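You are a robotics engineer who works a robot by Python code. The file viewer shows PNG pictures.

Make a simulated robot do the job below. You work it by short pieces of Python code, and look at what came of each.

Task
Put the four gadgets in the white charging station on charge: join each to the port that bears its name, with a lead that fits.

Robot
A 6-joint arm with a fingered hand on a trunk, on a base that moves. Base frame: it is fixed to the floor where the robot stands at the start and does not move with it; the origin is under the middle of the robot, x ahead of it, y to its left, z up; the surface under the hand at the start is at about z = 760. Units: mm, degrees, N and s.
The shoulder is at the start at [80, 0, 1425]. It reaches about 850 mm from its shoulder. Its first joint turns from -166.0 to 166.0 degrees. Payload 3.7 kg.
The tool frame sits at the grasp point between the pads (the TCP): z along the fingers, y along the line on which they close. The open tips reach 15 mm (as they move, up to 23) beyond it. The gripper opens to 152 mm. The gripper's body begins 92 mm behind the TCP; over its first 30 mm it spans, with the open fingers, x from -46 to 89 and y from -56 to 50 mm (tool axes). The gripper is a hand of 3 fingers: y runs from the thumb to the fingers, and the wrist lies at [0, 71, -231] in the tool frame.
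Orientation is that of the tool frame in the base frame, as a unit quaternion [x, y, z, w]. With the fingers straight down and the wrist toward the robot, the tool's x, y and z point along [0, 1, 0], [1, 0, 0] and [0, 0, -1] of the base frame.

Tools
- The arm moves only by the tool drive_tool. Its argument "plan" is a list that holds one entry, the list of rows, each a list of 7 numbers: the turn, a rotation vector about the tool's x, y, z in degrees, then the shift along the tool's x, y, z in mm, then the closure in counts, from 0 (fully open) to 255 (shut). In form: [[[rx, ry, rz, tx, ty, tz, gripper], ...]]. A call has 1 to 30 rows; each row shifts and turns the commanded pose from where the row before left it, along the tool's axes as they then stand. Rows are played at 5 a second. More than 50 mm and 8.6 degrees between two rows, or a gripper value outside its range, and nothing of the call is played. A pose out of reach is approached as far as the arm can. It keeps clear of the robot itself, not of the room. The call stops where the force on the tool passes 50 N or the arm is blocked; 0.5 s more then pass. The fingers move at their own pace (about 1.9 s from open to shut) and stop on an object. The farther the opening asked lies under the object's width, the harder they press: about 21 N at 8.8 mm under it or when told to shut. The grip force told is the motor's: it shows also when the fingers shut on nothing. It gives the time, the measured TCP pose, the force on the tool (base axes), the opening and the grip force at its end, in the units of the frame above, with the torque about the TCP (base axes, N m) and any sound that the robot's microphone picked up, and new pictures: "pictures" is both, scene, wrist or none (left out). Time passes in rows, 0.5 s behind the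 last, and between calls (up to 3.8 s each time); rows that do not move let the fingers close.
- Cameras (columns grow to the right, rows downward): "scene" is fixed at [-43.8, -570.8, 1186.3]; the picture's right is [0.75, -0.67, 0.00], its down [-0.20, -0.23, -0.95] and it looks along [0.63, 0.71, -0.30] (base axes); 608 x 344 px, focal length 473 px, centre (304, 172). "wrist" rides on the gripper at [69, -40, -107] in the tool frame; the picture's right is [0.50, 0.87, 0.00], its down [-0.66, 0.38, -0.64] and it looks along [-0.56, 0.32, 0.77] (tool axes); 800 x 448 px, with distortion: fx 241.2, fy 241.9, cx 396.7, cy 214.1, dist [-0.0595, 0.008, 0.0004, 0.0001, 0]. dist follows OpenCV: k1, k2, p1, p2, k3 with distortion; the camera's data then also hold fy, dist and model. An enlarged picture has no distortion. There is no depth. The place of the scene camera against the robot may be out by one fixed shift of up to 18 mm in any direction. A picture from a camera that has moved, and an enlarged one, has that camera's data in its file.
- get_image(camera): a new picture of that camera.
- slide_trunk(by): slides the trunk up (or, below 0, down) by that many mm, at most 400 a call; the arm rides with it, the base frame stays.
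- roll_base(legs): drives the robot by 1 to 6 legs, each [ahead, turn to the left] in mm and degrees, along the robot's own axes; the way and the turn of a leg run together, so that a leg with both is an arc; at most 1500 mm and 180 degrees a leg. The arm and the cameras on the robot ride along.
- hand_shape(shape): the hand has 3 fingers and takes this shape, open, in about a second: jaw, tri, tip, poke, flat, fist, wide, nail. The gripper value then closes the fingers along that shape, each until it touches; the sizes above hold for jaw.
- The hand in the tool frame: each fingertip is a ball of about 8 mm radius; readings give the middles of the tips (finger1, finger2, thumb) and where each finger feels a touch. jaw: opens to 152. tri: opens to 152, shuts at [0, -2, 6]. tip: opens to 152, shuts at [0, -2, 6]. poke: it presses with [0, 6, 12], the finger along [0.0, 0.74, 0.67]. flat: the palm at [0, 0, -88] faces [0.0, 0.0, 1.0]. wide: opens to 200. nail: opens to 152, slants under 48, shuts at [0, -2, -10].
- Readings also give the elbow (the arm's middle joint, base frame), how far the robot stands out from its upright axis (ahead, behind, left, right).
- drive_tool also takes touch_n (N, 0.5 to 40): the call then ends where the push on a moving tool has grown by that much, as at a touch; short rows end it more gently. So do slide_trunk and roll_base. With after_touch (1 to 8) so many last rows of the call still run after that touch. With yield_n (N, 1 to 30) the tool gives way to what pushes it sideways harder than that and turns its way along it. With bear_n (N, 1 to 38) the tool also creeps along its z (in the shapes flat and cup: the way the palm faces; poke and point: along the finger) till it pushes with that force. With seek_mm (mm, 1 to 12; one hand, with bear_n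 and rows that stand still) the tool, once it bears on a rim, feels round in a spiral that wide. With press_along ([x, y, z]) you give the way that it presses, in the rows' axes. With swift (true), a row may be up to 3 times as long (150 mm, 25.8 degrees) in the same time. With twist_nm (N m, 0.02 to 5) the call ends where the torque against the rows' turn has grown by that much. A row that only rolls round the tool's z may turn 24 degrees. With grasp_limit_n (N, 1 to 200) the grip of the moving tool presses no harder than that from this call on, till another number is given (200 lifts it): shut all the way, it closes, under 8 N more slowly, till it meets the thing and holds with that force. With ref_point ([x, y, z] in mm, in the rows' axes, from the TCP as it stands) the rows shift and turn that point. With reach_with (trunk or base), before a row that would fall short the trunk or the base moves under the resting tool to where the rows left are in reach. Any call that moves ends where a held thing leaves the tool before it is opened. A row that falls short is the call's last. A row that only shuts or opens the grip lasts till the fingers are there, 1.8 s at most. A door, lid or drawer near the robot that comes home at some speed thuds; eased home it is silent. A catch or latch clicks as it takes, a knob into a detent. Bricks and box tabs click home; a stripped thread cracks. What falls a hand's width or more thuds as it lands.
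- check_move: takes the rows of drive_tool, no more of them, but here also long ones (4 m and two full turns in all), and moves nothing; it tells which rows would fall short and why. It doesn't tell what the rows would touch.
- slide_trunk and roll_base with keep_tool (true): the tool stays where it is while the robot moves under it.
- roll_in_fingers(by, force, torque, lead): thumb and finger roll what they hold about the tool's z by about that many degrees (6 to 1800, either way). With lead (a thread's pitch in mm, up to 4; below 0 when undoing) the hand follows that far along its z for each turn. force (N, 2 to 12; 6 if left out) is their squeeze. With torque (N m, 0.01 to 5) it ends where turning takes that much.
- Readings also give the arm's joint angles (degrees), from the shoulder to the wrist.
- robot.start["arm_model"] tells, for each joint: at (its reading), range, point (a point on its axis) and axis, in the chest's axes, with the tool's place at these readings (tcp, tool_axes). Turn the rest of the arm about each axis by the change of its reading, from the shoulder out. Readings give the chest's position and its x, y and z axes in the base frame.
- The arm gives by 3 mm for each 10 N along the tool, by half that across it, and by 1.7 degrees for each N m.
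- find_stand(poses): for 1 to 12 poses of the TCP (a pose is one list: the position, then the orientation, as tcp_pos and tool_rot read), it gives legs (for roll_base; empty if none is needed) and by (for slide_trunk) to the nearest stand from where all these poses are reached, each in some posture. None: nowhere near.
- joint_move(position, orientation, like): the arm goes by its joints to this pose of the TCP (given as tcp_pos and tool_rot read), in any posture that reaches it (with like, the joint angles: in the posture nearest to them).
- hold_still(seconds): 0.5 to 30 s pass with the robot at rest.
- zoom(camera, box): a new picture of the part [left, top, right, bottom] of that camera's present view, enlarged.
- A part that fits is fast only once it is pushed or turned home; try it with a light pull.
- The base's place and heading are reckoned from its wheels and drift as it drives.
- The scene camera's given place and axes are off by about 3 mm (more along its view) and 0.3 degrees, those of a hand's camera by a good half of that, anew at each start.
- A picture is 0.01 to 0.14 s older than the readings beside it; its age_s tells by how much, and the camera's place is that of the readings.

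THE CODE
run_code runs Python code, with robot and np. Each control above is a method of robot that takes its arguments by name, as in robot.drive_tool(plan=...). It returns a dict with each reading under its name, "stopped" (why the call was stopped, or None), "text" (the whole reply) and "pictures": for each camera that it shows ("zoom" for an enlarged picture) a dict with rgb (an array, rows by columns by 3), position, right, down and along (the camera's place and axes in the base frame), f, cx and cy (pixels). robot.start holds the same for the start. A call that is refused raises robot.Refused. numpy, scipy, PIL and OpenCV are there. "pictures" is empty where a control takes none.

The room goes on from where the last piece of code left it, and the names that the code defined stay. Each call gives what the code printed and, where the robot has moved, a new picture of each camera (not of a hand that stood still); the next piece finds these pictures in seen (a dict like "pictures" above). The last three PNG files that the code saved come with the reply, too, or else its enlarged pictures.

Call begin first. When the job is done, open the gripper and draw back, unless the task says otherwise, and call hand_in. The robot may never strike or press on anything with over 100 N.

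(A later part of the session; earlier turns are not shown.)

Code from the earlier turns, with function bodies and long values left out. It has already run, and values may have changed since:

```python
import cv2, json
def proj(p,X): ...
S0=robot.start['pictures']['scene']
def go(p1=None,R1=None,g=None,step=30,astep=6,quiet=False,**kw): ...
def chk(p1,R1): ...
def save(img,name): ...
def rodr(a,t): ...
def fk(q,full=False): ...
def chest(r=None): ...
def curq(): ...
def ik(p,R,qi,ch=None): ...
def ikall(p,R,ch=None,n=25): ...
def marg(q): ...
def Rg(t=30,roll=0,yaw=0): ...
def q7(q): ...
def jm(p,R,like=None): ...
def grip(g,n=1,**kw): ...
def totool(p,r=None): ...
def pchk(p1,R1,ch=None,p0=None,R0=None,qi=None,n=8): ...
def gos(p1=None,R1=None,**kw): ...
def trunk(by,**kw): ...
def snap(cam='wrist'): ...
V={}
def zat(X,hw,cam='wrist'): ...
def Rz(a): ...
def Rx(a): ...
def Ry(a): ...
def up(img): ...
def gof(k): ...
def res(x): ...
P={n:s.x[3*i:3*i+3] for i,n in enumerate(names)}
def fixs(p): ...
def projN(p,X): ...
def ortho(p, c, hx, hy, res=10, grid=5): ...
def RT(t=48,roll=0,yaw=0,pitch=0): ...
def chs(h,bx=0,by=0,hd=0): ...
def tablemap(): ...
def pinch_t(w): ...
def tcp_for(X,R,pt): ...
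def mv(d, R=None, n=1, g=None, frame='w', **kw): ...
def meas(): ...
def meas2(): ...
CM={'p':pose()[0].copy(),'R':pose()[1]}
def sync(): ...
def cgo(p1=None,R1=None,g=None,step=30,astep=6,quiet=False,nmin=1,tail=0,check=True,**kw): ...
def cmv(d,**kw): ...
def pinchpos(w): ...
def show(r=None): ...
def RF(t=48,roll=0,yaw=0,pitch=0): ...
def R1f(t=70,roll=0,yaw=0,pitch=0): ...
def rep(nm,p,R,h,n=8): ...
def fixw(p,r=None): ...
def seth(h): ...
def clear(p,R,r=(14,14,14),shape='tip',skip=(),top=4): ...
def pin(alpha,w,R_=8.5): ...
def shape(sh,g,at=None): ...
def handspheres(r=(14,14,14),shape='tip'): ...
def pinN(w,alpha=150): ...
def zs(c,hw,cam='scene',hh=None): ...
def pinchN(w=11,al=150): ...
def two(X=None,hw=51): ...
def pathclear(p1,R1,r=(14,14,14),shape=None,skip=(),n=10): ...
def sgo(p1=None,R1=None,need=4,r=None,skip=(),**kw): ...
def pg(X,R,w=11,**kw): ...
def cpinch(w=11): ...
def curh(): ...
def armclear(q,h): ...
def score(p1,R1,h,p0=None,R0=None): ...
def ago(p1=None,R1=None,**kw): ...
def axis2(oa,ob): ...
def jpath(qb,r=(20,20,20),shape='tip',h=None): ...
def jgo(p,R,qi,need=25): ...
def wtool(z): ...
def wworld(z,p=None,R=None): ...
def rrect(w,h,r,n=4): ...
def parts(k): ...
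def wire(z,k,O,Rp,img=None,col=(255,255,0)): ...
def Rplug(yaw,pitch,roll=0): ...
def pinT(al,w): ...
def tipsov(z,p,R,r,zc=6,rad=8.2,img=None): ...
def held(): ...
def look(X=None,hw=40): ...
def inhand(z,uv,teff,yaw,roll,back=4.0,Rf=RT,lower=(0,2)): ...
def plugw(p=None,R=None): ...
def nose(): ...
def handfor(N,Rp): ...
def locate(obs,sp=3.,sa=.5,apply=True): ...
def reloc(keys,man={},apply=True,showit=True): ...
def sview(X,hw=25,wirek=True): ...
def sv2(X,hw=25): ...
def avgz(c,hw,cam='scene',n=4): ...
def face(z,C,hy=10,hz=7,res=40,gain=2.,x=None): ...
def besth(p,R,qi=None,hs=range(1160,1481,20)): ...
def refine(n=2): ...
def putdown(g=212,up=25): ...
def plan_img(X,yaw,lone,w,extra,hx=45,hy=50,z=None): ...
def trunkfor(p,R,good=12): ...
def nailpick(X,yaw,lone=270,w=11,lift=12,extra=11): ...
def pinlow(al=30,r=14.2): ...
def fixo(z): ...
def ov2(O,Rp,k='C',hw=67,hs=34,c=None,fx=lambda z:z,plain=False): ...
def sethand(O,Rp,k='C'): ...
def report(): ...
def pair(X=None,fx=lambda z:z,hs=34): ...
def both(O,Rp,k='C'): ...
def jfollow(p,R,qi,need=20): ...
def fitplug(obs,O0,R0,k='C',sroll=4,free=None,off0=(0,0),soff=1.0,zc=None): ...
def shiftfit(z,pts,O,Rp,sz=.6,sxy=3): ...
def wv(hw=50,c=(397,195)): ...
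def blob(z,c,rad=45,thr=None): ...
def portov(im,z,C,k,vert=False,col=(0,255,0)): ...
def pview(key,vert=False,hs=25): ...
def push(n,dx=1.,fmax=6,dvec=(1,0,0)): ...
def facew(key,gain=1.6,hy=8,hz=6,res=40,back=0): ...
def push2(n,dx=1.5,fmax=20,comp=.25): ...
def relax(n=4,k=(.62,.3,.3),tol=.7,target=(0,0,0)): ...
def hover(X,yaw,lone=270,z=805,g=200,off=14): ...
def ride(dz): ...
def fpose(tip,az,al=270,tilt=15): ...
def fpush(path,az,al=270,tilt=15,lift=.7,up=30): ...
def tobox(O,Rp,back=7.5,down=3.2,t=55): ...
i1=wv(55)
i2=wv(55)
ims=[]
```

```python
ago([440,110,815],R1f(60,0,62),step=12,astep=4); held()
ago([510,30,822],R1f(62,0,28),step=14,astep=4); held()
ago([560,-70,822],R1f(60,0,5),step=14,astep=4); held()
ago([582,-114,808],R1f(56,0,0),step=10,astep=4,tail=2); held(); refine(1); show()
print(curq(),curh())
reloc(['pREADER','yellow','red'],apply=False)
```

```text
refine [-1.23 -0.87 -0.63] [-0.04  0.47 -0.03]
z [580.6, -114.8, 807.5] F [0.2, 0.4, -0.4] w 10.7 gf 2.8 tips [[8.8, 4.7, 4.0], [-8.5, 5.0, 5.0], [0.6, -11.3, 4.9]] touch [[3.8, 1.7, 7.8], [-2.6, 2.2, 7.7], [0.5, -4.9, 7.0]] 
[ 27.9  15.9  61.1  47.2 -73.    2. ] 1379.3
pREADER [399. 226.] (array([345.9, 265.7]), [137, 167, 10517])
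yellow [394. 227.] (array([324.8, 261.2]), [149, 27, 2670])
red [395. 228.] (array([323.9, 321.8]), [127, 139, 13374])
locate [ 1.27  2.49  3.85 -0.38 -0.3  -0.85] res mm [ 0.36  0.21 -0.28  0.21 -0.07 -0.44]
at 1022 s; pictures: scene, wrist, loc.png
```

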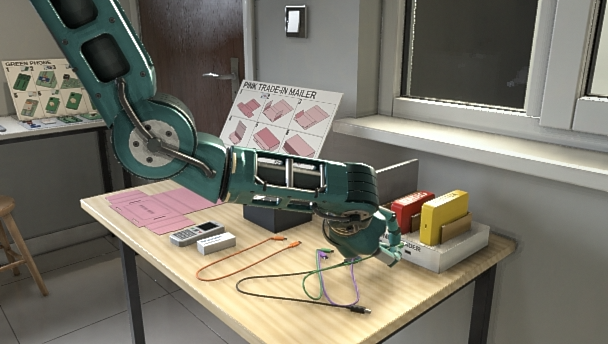

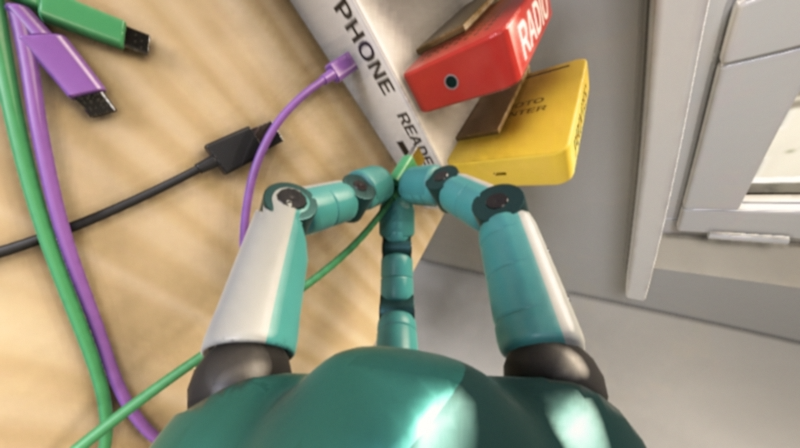

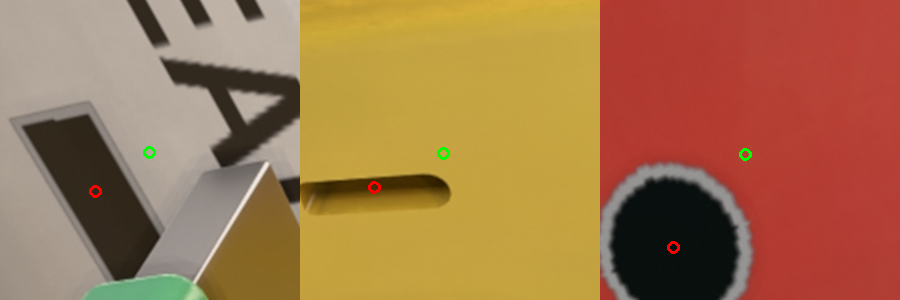

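```python
reloc(['pREADER','yellow','red'],apply=True,showit=False)
V['w']=wworld(zs([402,172],48,'wrist')); V['os']=fixs(zs(proj(fixs(S0),CM['p']+[22,0,-6]),22))
save(V['w']['rgb'],'a.png'); save(cv2.resize(V['os']['rgb'],None,fx=1.5,fy=1.5,interpolation=cv2.INTER_CUBIC),'b.png')
```

```text
pREADER [399. 226.] (array([345.9, 265.7]), [137, 167, 10515])
yellow [394. 227.] (array([324.9, 261.2]), [149, 27, 2668])
red [395. 228.] (array([323.9, 321.8]), [127, 139, 13375])
locate [ 1.27  2.49  3.84 -0.38 -0.3  -0.85] res mm [ 0.36  0.21 -0.28  0.21 -0.07 -0.44]
at 1022 s; pictures: a.png, b.png
```

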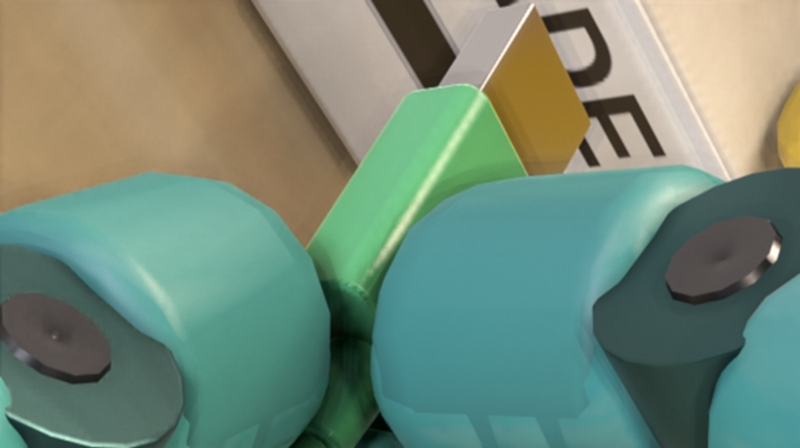

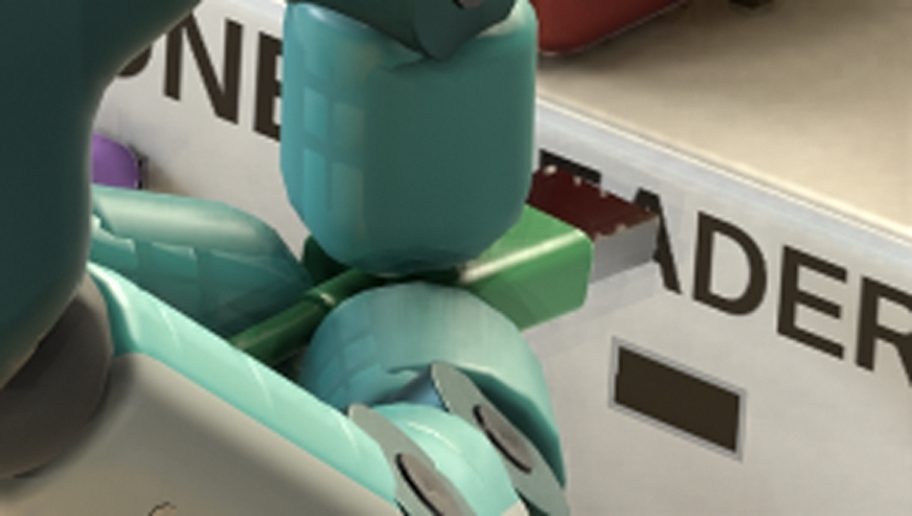

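```python
def pin(z,X,uv):
    q=dict(z); u=proj(z,X); dep=(X-z['position'])@z['along']; e=(u-np.array(uv))*dep/z['f']; q['position']=np.array(z['position'])+e[0]*np.array(z['right'])+e[1]*np.array(z['down']); print('pin',e.round(2)); return q
w_=V['w']; s_=pin(V['os'],P['pREADER'],np.array([677,398])/1.5); k=1/1.5
obs=[(w_,[34,6,2.25],(532,3)),(w_,[34,-6,2.25],(590,123)),(w_,[34,6,-2.25],(495,8)),(w_,[22,6,2.25],(482,88)),(w_,[0,7,3.4],(362,290)),
     (s_,[34,-6,2.25],np.array([657,215])*k),(s_,[34,-6,-2.25],np.array([655,260])*k),(s_,[34,6,2.25],np.array([553,166])*k),(s_,[22,-7,3.4],np.array([586,234])*k),(s_,-9,np.array([318,305])*k)]
O,Rp=fitplug(obs,CM['p']+[8,0,-3],Rplug(0,0),'A',sroll=10,free=s_,soff=.7)
sethand(O,Rp,'A')
save(np.hstack([cv2.resize(wire(w_,'A',O,Rp),(614,344),interpolation=cv2.INTER_AREA),wire(V['os2'],'A',O,Rp)]),'a.png')
p1,R1=handfor(P['pREADER']+[-3,0,0],Rplug(0,0,0)); p2,_=handfor(P['pREADER']+[12,0,0],Rplug(0,0,0))
print(p1,clear(p2,R1,(10,10,11),'tip',top=5))
```

```text
pin [-0.17 -0.15]
fit res mm [ 0.11 -0.47  0.38 -0.31 -0.83 -0.05 -0.27  0.66  0.62  0.12  0.54 -0.07 -0.07  0.12 -0.08 -0.19  0.69 -0.12 -1.07  0.28] scene off (right,up) [-0.04  0.15]
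O [ 591.  -112.8  806.9] yaw 0.6 pitch -6.9 roll 3.1
in hand: yaw 1.7 t_eff 62.7 roll 2.5 tips in plug frame [array([-1.3,  1.2, 10.1]), array([-7.4, -8.3, -3. ]), array([-7.1, 10.4, -4.2])]
[ 589.39 -113.11  784.76] [(3.9, 'table', 'th1'), (6.0, 'table', 'th0'), (7.3, 'table', 'f21'), (8.1, 'table', 'th2'), (8.6, 'table', 'f20')]
at 1022 s; pictures: a.png
```

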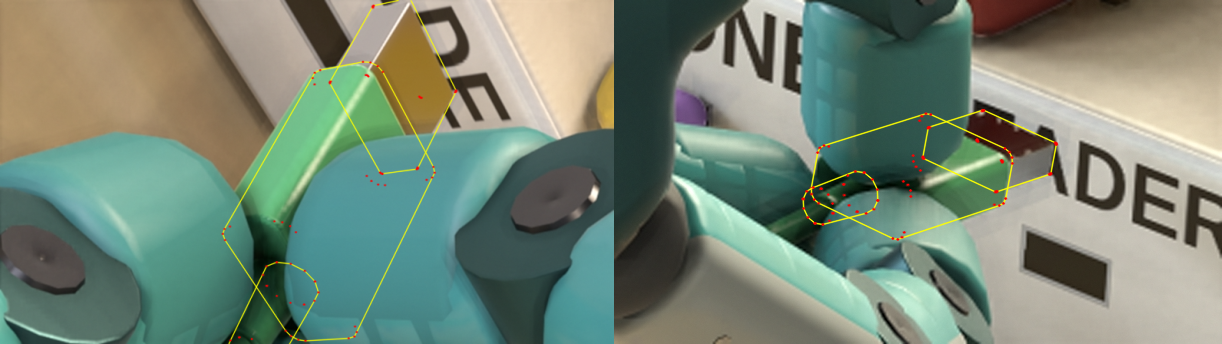

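```python
p1,R1=handfor(P['pREADER']+[-5,0,0],Rplug(0,0,0))
sgo(p1+[0,0,8],R1,step=5,astep=3,need=2); held()
sgo(p1,R1,step=2,need=2,touch_n=2); grip(247,2); held(); show()
pview('pREADER',hs=20)
```

```text
z [587.5, -116.4, 781.5] F [-0.15, 0.09, -0.09] w 10.7 gf 3.1 tips [[8.8, 4.7, 4.0], [-8.5, 5.0, 5.0], [0.6, -11.3, 4.9]] touch [[4.8, 2.2, 9.1], [-4.1, 1.6, 8.0], [0.5, -5.3, 6.8]]
at 1025 s; pictures: scene, wrist, a.png
```

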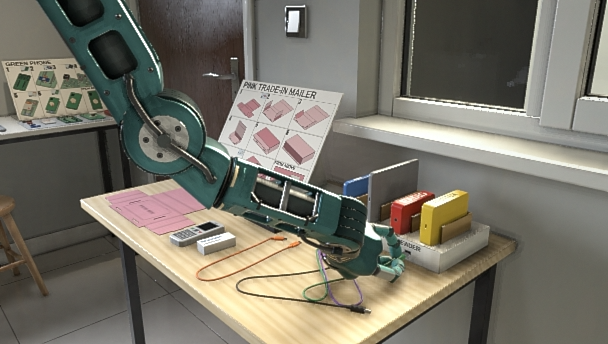

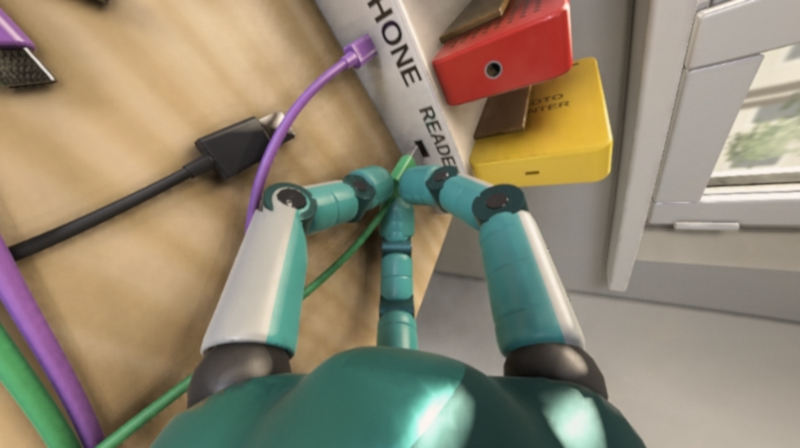

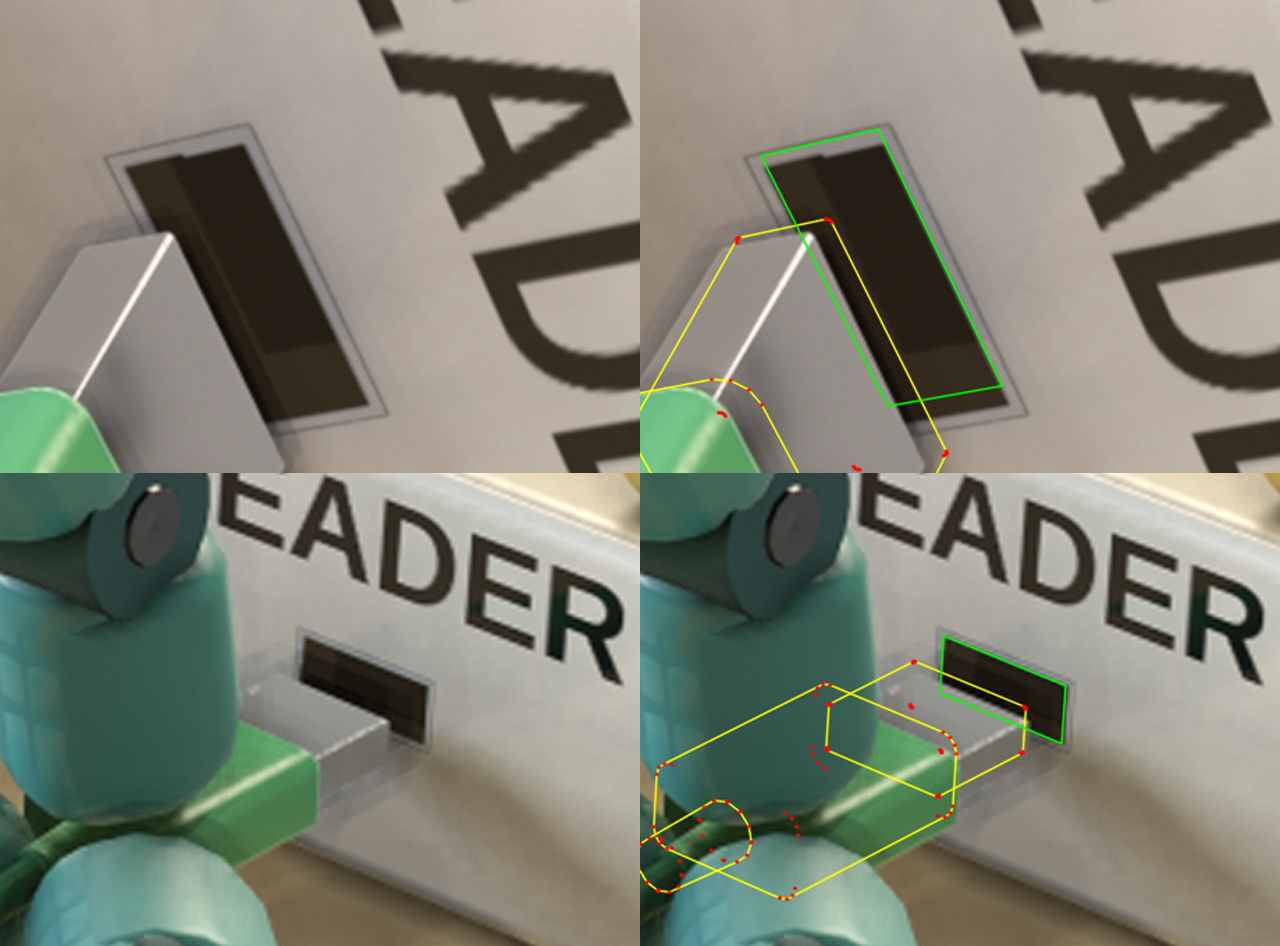

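```python
cw=lambda u,v:np.array([u/1.3913+170,v/1.3913+54]); cs=lambda u,v:np.array([u/1.3913+74,(v-473)/1.3913+2])
C=P['pREADER']
w_=pin(V['w'],C,cw(249,284)); s_=pin(V['os'],C,cs(365.5,689.5))
obs=[(w_,[34,6,2.25],cw(171,232)),(w_,[34,-6,2.25],cw(287,468)),(w_,[34,6,-2.25],cw(86,246)),(w_,[22,6,2.25],cw(66,412)),
     (s_,[34,-6,2.25],cs(388,721)),(s_,[34,-6,-2.25],cs(386,764)),(s_,[34,6,2.25],cs(277,674)),(s_,[22,-7,3.3],cs(314,757))]
O0,R0=plugw(); O,Rp=fitplug(obs,O0,R0,'A',sroll=10)
print('nose - port',O+Rp.apply([34,0,0])-C)
rows=[]
for z in (w_,s_):
    im=portov(wire(z,'A',O,Rp),z,C,'A'); h_,ww=im.shape[:2]; rows.append(cv2.resize(im[max(0,h_//2-170):h_//2+170,ww//2-230:ww//2+230],(640,473),interpolation=cv2.INTER_CUBIC))
save(np.hstack(rows),'a.png')
```

```text
pin [-0.26 -0.5 ]
pin [-0.33 -0.06]
fit res mm [ 0.12 -0.14  0.05 -0.02 -0.26  0.05 -0.11  0.17  0.1  -0.09 -0.02  0.2   0.12 -0.24 -0.09 -0.05] scene off (right,up) [0. 0.]
O [ 597.1 -113.1  780.2] yaw -1.2 pitch 0.3 roll 0.6
nose - port [-4.68  0.05 -1.23]
at 1025 s; pictures: a.png
```

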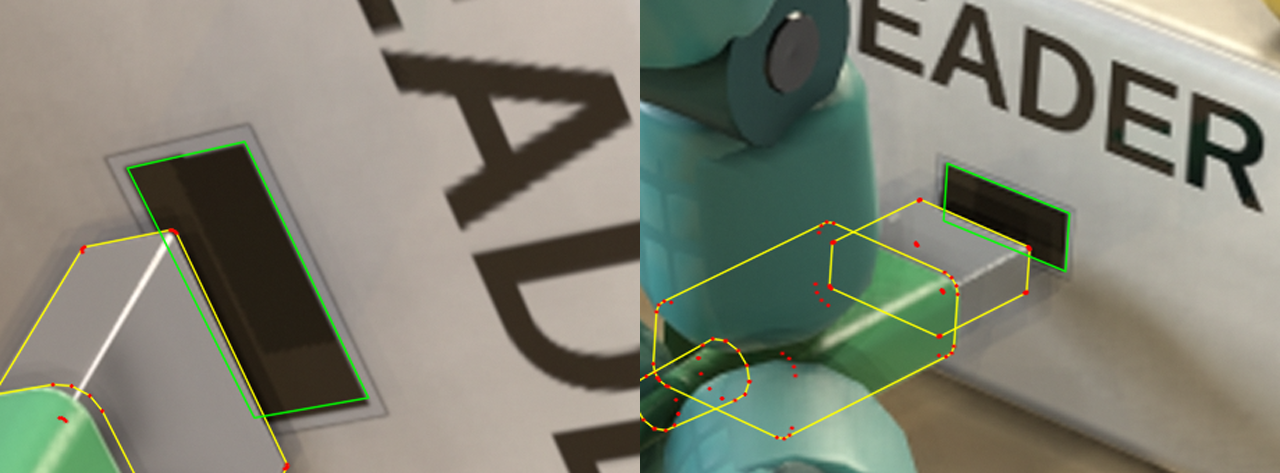

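```python
sethand(O,Rp,'A')
p1,R1=handfor(C+[-4,0,0.1],Rplug(0,0,0)); cgo(p1,R1,step=1,quiet=True,tail=1)
push(3,1,1); pview('pREADER',hs=20)
```

```text
in hand: yaw 0.3 t_eff 62.4 roll 3.7 tips in plug frame [array([-1.5,  0.6, 11.6]), array([-7.6, -9.2, -1.4]), array([-7.7,  9.4, -2.8])]
0 p [589.4, -115.9, 782.4] F [ 0.16  0.27 -0.13] w 10.7 gf 3.1  {}
1 p [588.8, -117.4, 781.9] F [-0.07 -0.28 -0.3 ] w 10.7 gf 3.5  {}
2 p [588.8, -117.5, 782.0] F [ 0.02  0.39 -0.15] w 10.7 gf 2.9  {}
at 1028 s; pictures: scene, wrist, a.png
```

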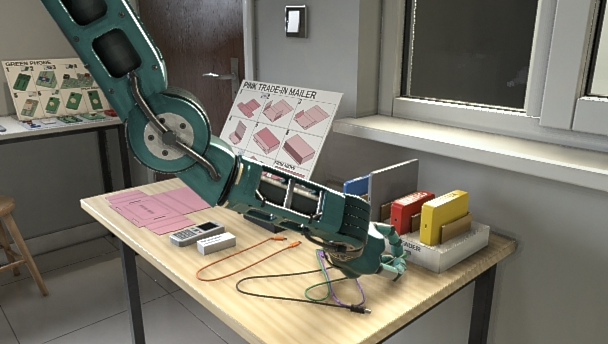

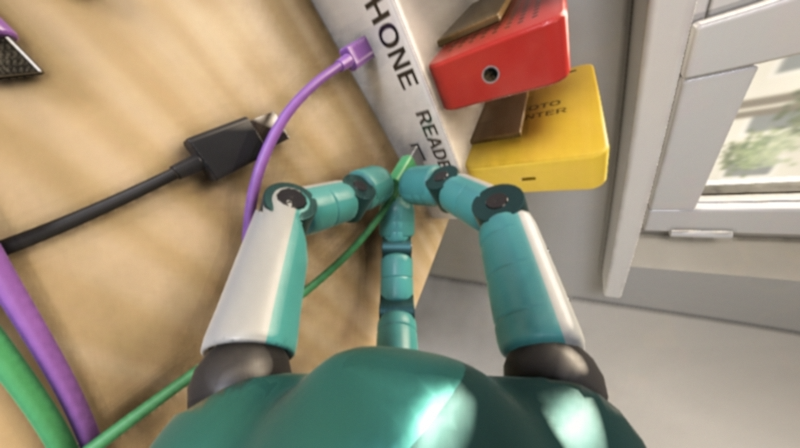

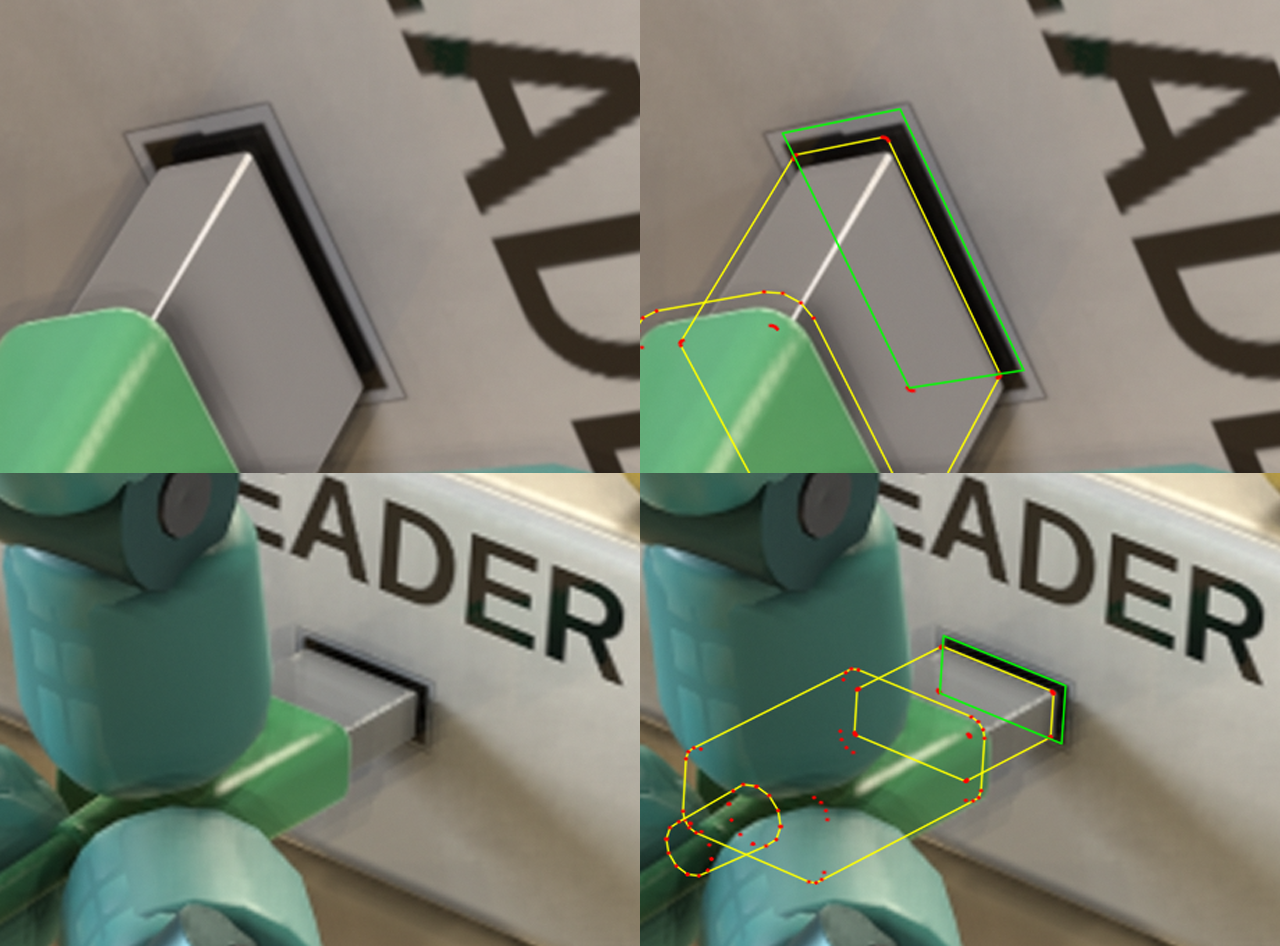

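```python
push(6,1,2.0); pview('pREADER',hs=20); print(nose()-C)
```

```text
0 p [592.6, -116.0, 782.6] F [-0.28 -0.14 -0.36] w 10.7 gf 3.6  {}
1 p [592.9, -115.4, 780.8] F [-0.27  0.04 -0.19] w 10.0 gf 2.8  {}
2 p [593.9, -114.4, 784.0] F [-1.01 -0.39  0.12] w 10.0 gf 2.7  {}
3 p [594.0, -116.7, 783.3] F [-2.01 -0.22  0.19] w 10.0 gf 2.6  {}
[3.  0.  0.1]
at 1032 s; pictures: scene, wrist, a.png
```

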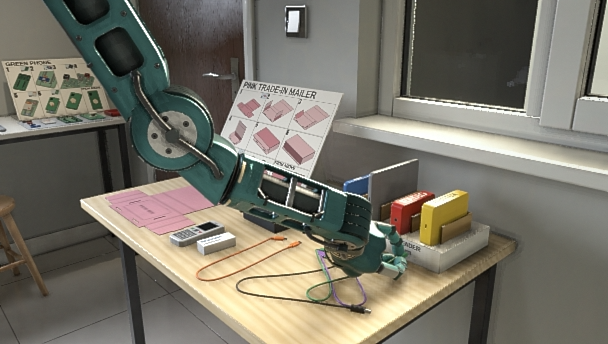

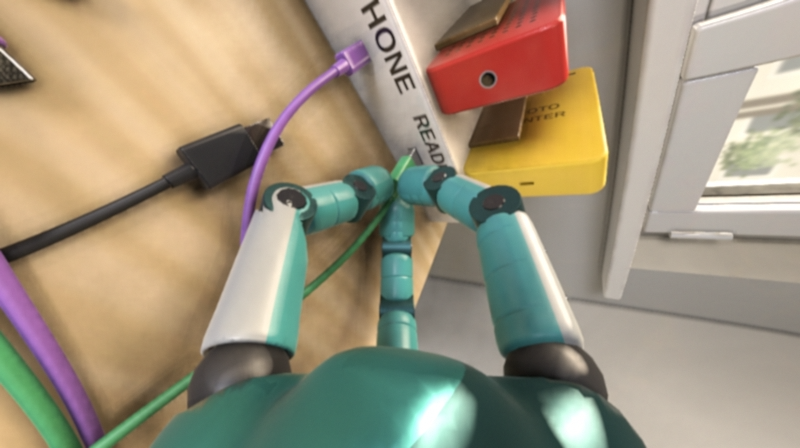

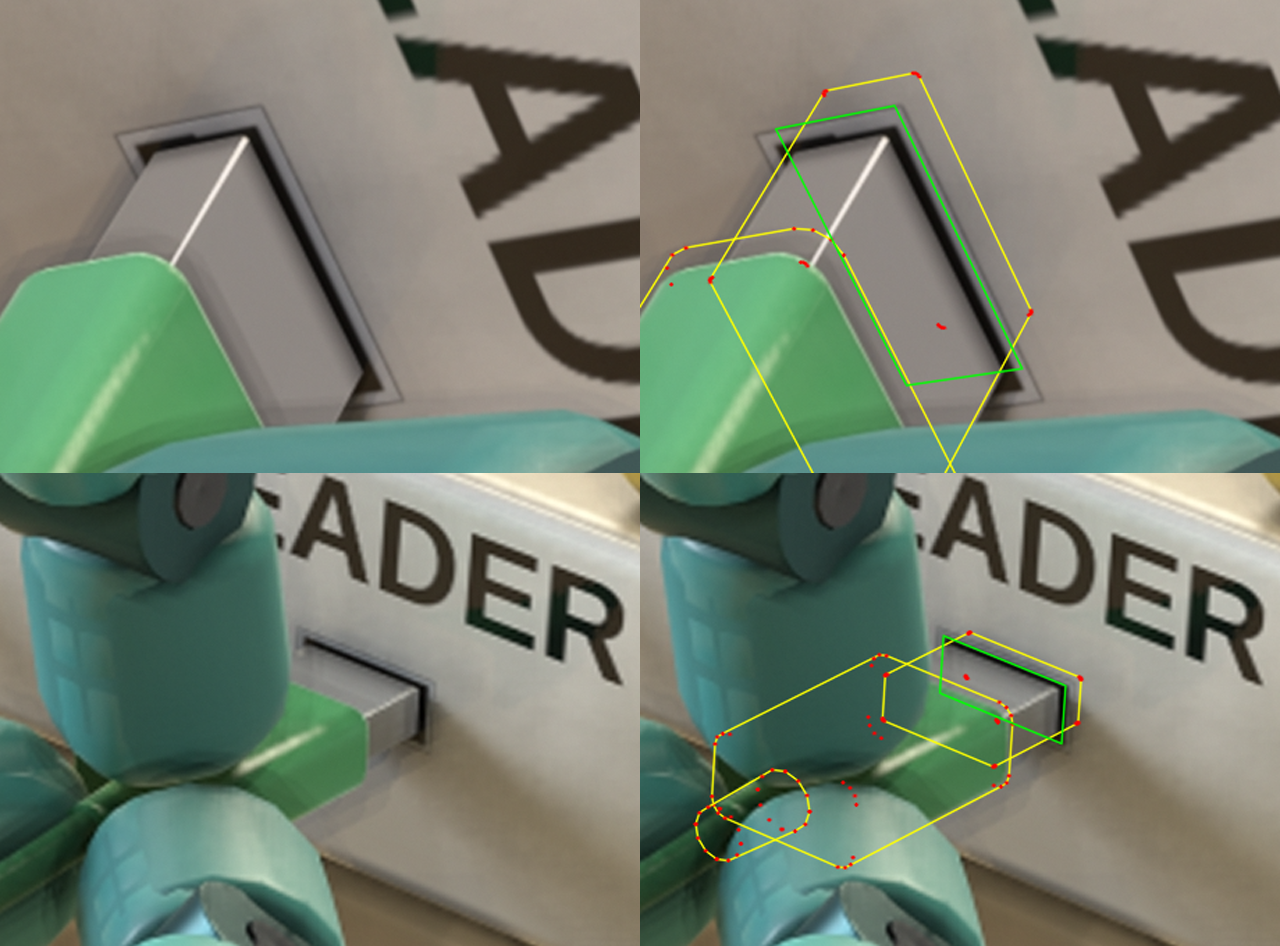

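```python
grip(255,3,grasp_limit_n=13); show(); relax(2,target=[-2,0,0])
r=push2(12,1.5,fmax=14); pview('pREADER',hs=20); print(nose()-C)
```

```text
z [594.1, -116.9, 783.8] F [-2.04, -0.36, 0.44] w 9.5 gf 13.0 tips [[6.8, 4.4, 4.1], [-7.7, 4.2, 4.2], [0.2, -10.0, 5.1]] touch [[6.1, -0.1, 11.9], [-4.0, 3.0, 8.7], [-0.8, -3.8, 5.7]] 
0 p [594.7, -115.9, 784.0] F [-2.57 -0.8   1.73] w 8.9 gf 12.6  
1 p [596.3, -116.1, 783.1] F [-3.52 -0.64  1.14] w 8.8 gf 13.0  
2 p [597.7, -115.9, 783.2] F [-3.86 -0.44  0.76] w 8.8 gf 13.2  
3 p [597.9, -115.7, 783.4] F [-4.19 -0.83  0.15] w 8.8 gf 12.8  
4 p [598.7, -116.8, 781.6] F [-6.99 -0.69  1.09] w 8.8 gf 13.5  
5 p [599.1, -117.0, 781.7] F [-8.58 -0.79  1.41] w 8.9 gf 13.0  
6 p [599.5, -116.2, 783.1] F [-10.35  -0.84   0.78] w 9.0 gf 13.3  
7 p [600.8, -117.3, 782.8] F [-13.54  -1.39   1.59] w 9.1 gf 13.0  
8 p [601.1, -117.3, 783.1] F [-14.14  -1.36   1.38] w 9.1 gf 13.4  
[16.5  -1.6   2.26]
at 1041 s; pictures: scene, wrist, a.png
```

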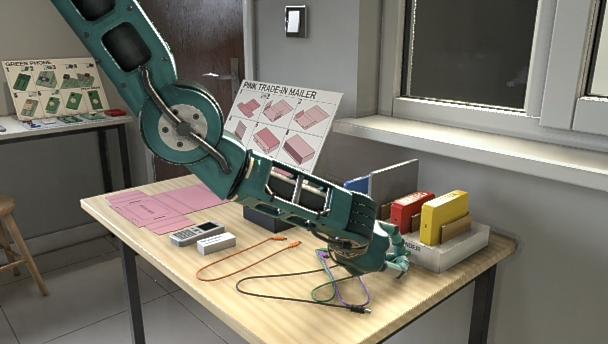

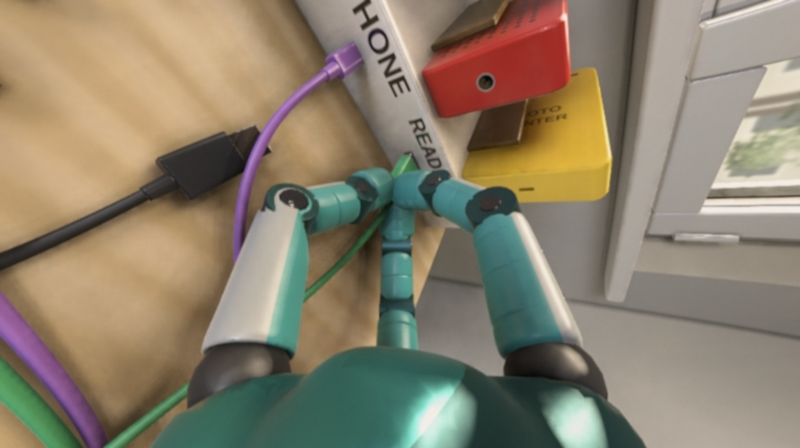

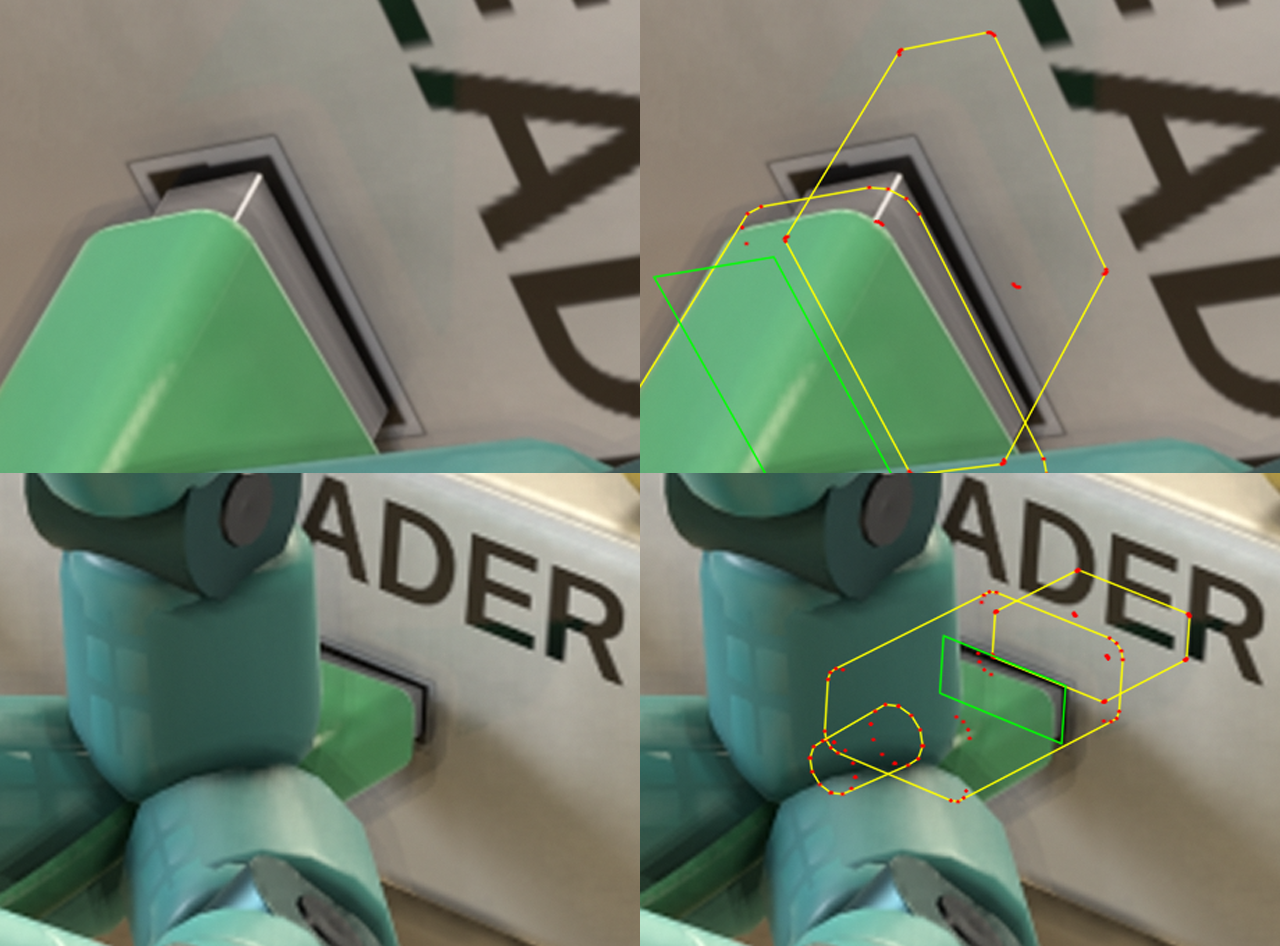

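```python
r=push2(6,1.3,fmax=21); pview('pREADER',hs=20)
```

```text
0 p [604.2, -116.2, 782.2] F [-10.5   -1.19   1.05] w 9.1 gf 13.0  {'heard': 'snap'}
at 1042 s; pictures: scene, wrist, a.png
```

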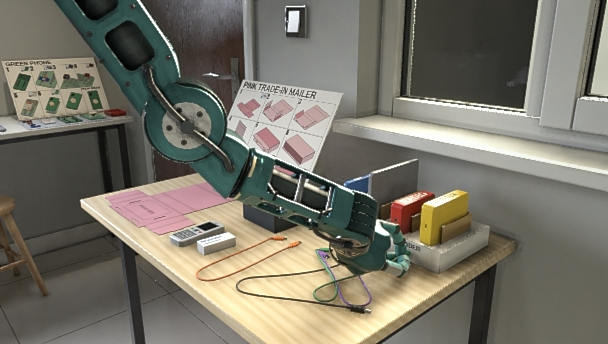

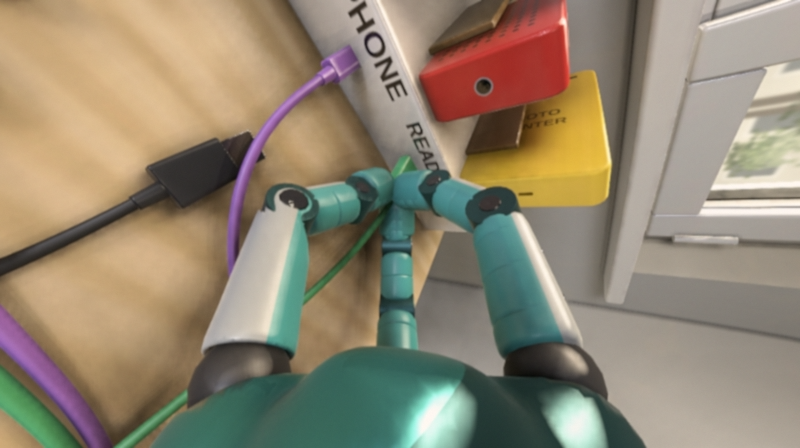

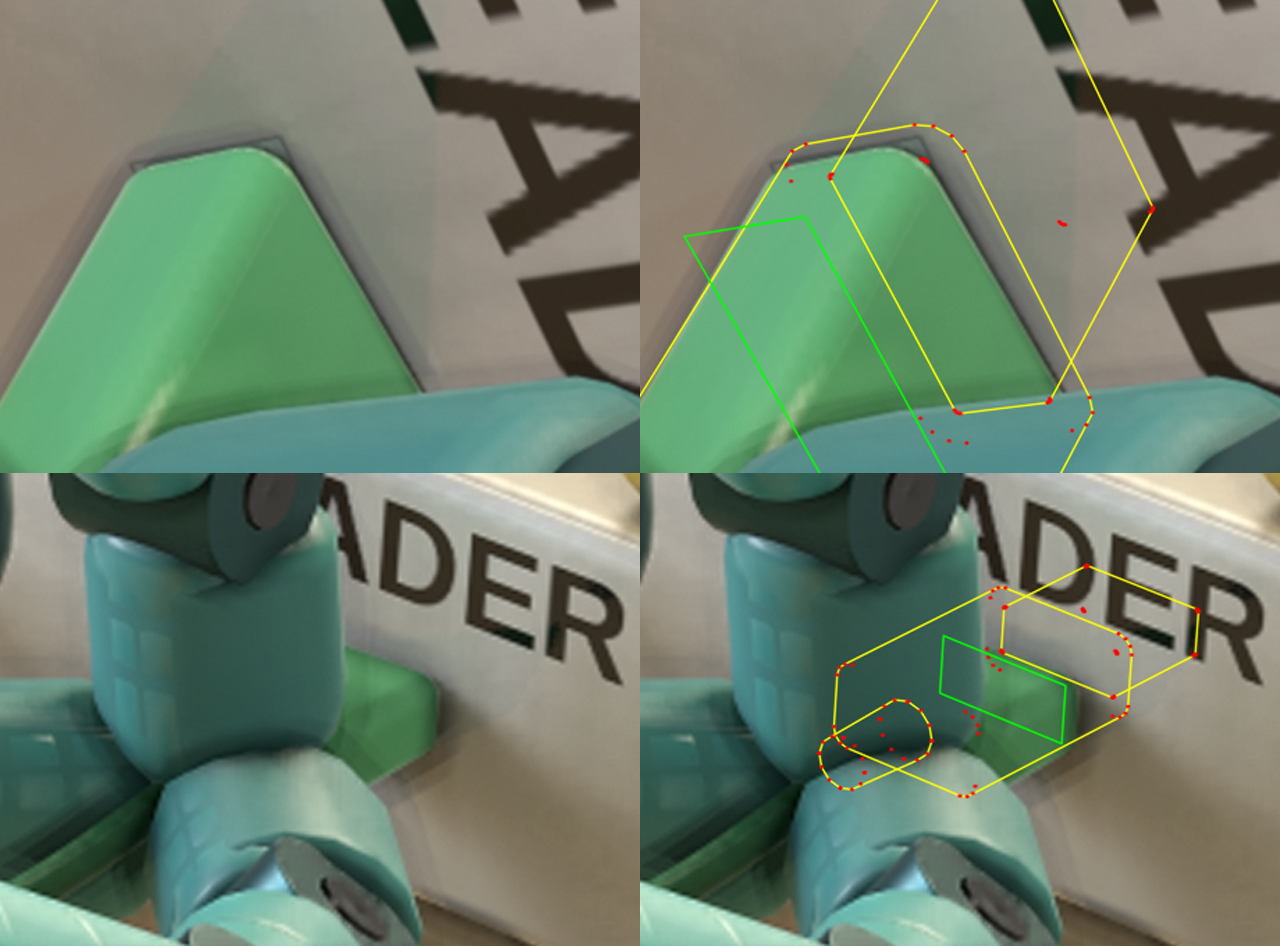

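```python
relax(); relax(3,target=[2.5,0,0]); i1=zat(C,34)['rgb']; relax(2)
grip(226,3,grasp_limit_n=200); show(); sync()
cmv([-5,0,9],step=3,quiet=True,touch_n=2); show(); cmv([-14,0,22],step=6,quiet=True,tail=1); show()
save(np.hstack([i1,zat(C+[-10,0,0],50)['rgb']]),'a.png')
```

```text
F [-2.41, 0.77, -1.17]  
  F [-0.27, 1.19, -1.08]  
  F [-1.1, 0.72, -0.33]  
  F [0.68, -0.29, -1.31]  
  F [2.06, 0.47, -0.01]  
  F [-0.08, -0.07, -0.03]  
z [600.9, -116.4, 784.9] F [0.14, -0.05, 0.05] w 18.0 gf 0.1 tips [[15.7, 9.7, 7.1], [-14.6, 8.9, 5.2], [-0.3, -16.7, 5.8]] touch None 
z [596.8, -117.3, 792.5] F [0.5, -0.1, -0.8] w 18.0 gf 0.1 tips [[15.7, 9.7, 7.1], [-14.6, 8.9, 5.2], [-0.3, -16.7, 5.8]] touch None 
z [583.2, -117.8, 814.2] F [-1.1, 0.1, 0.3] w 18.0 gf 0.1 tips [[15.7, 9.7, 7.1], [-14.6, 8.9, 5.2], [-0.3, -16.7, 5.8]] touch None
at 1053 s; pictures: scene, wrist, a.png
```

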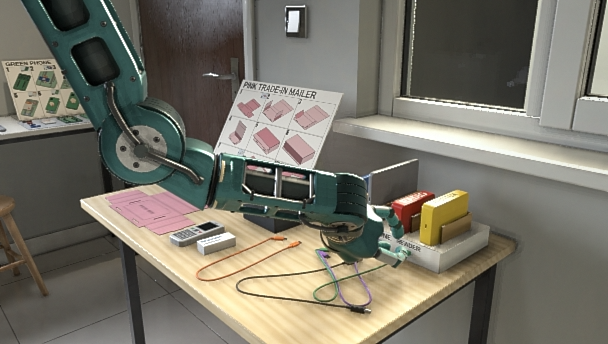

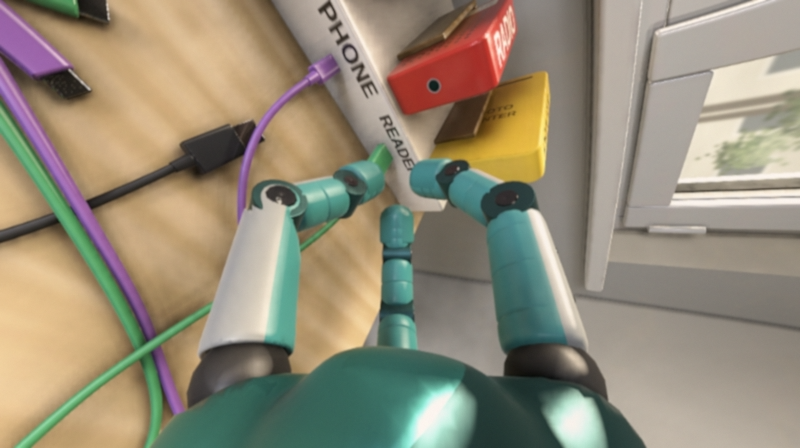

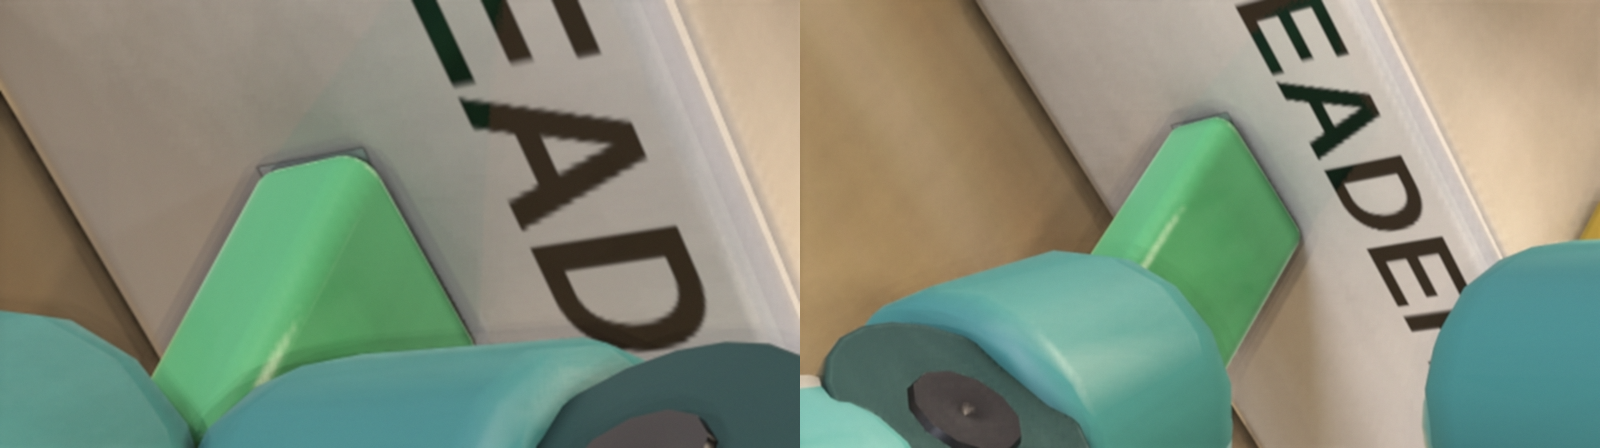

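```python
def todown(p=(480,-20,910),yaw=10):
    ago([520,-40,880],R1f(45,0,0)); shape('nail',200); ride(40); jfollow(list(p),Rg(0,0,yaw),[0,15,80,-40,-95,-105])
todown(); refine(1)
m,z=tablemap(); save(m,'a.png')
w=wworld(snap('wrist')); save(ortho(w,[480,-10,762],170,200,res=2.6,grid=25),'b.png')
```

```text
jpath [  -7.   16.   90.  -41. -101. -103.] (((62.2, 'grey', 'f20'), 234, [551.0, -5.0, 916.0]), 224, 898.0)
q [  -7.3   16.6   89.9  -40.9 -101.1 -102.6] miss [-0.2 -0.9  1.1] []
refine [ 0.    0.   -0.23] [ 0.01 -0.08 -0.08]
at 1066 s; pictures: scene, wrist, a.png, b.png
```

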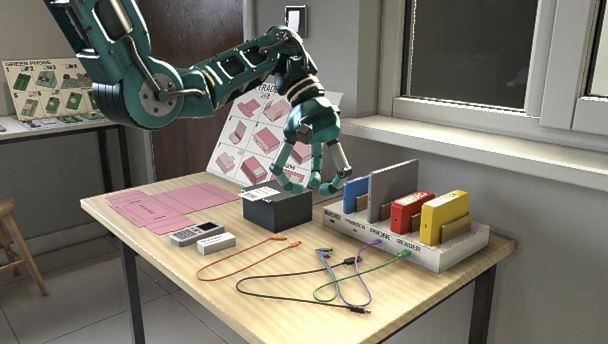

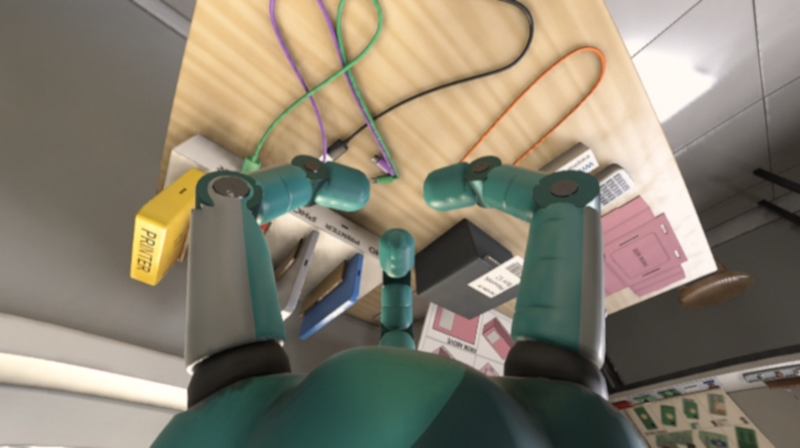

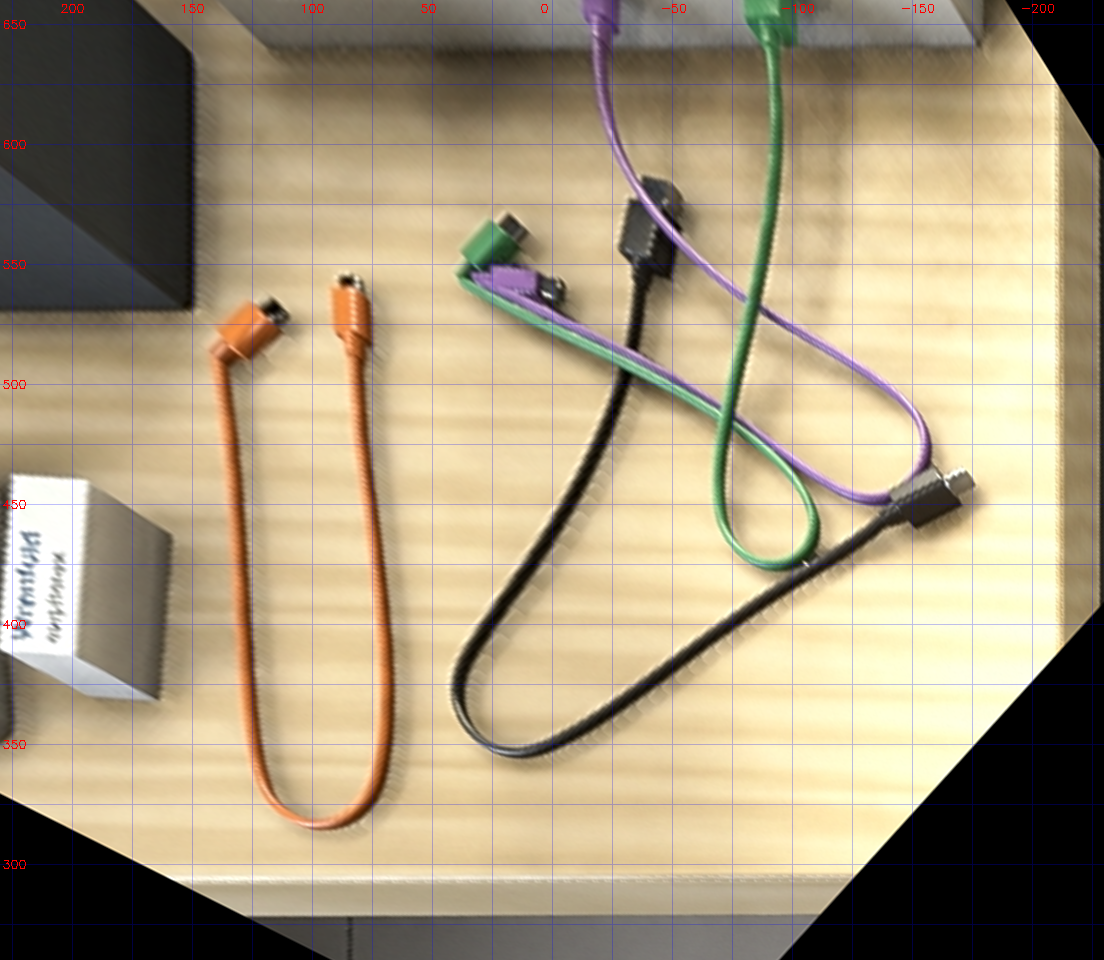

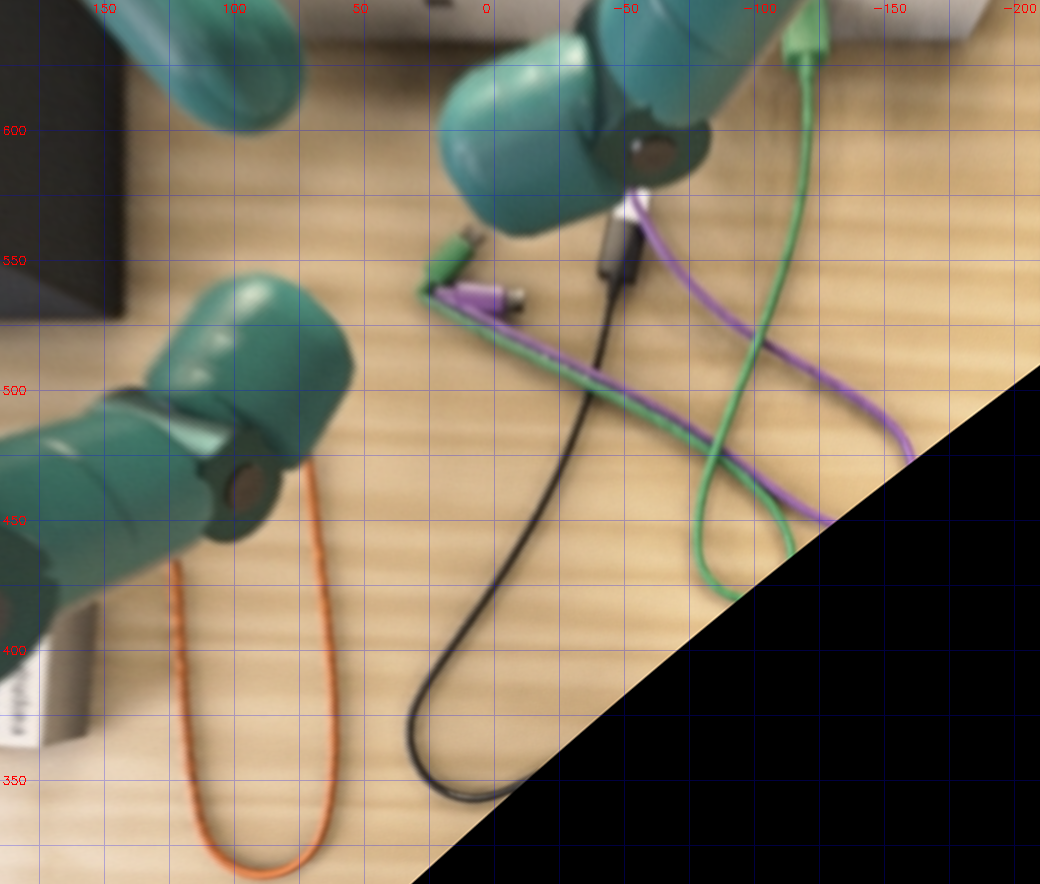

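```python
ago([525,25,850],Rg(0,0,20),tail=1); refine(1)
z=wworld(zat([548,-5,763],130)); V['m']=z
save(ortho(z,[545,-10,763.5],50,65,res=7),'a.png')
```

```text
refine [-0.73  3.33 -0.6 ] [-0.03  0.15  0.28]
at 1068 s; pictures: scene, wrist, a.png
```

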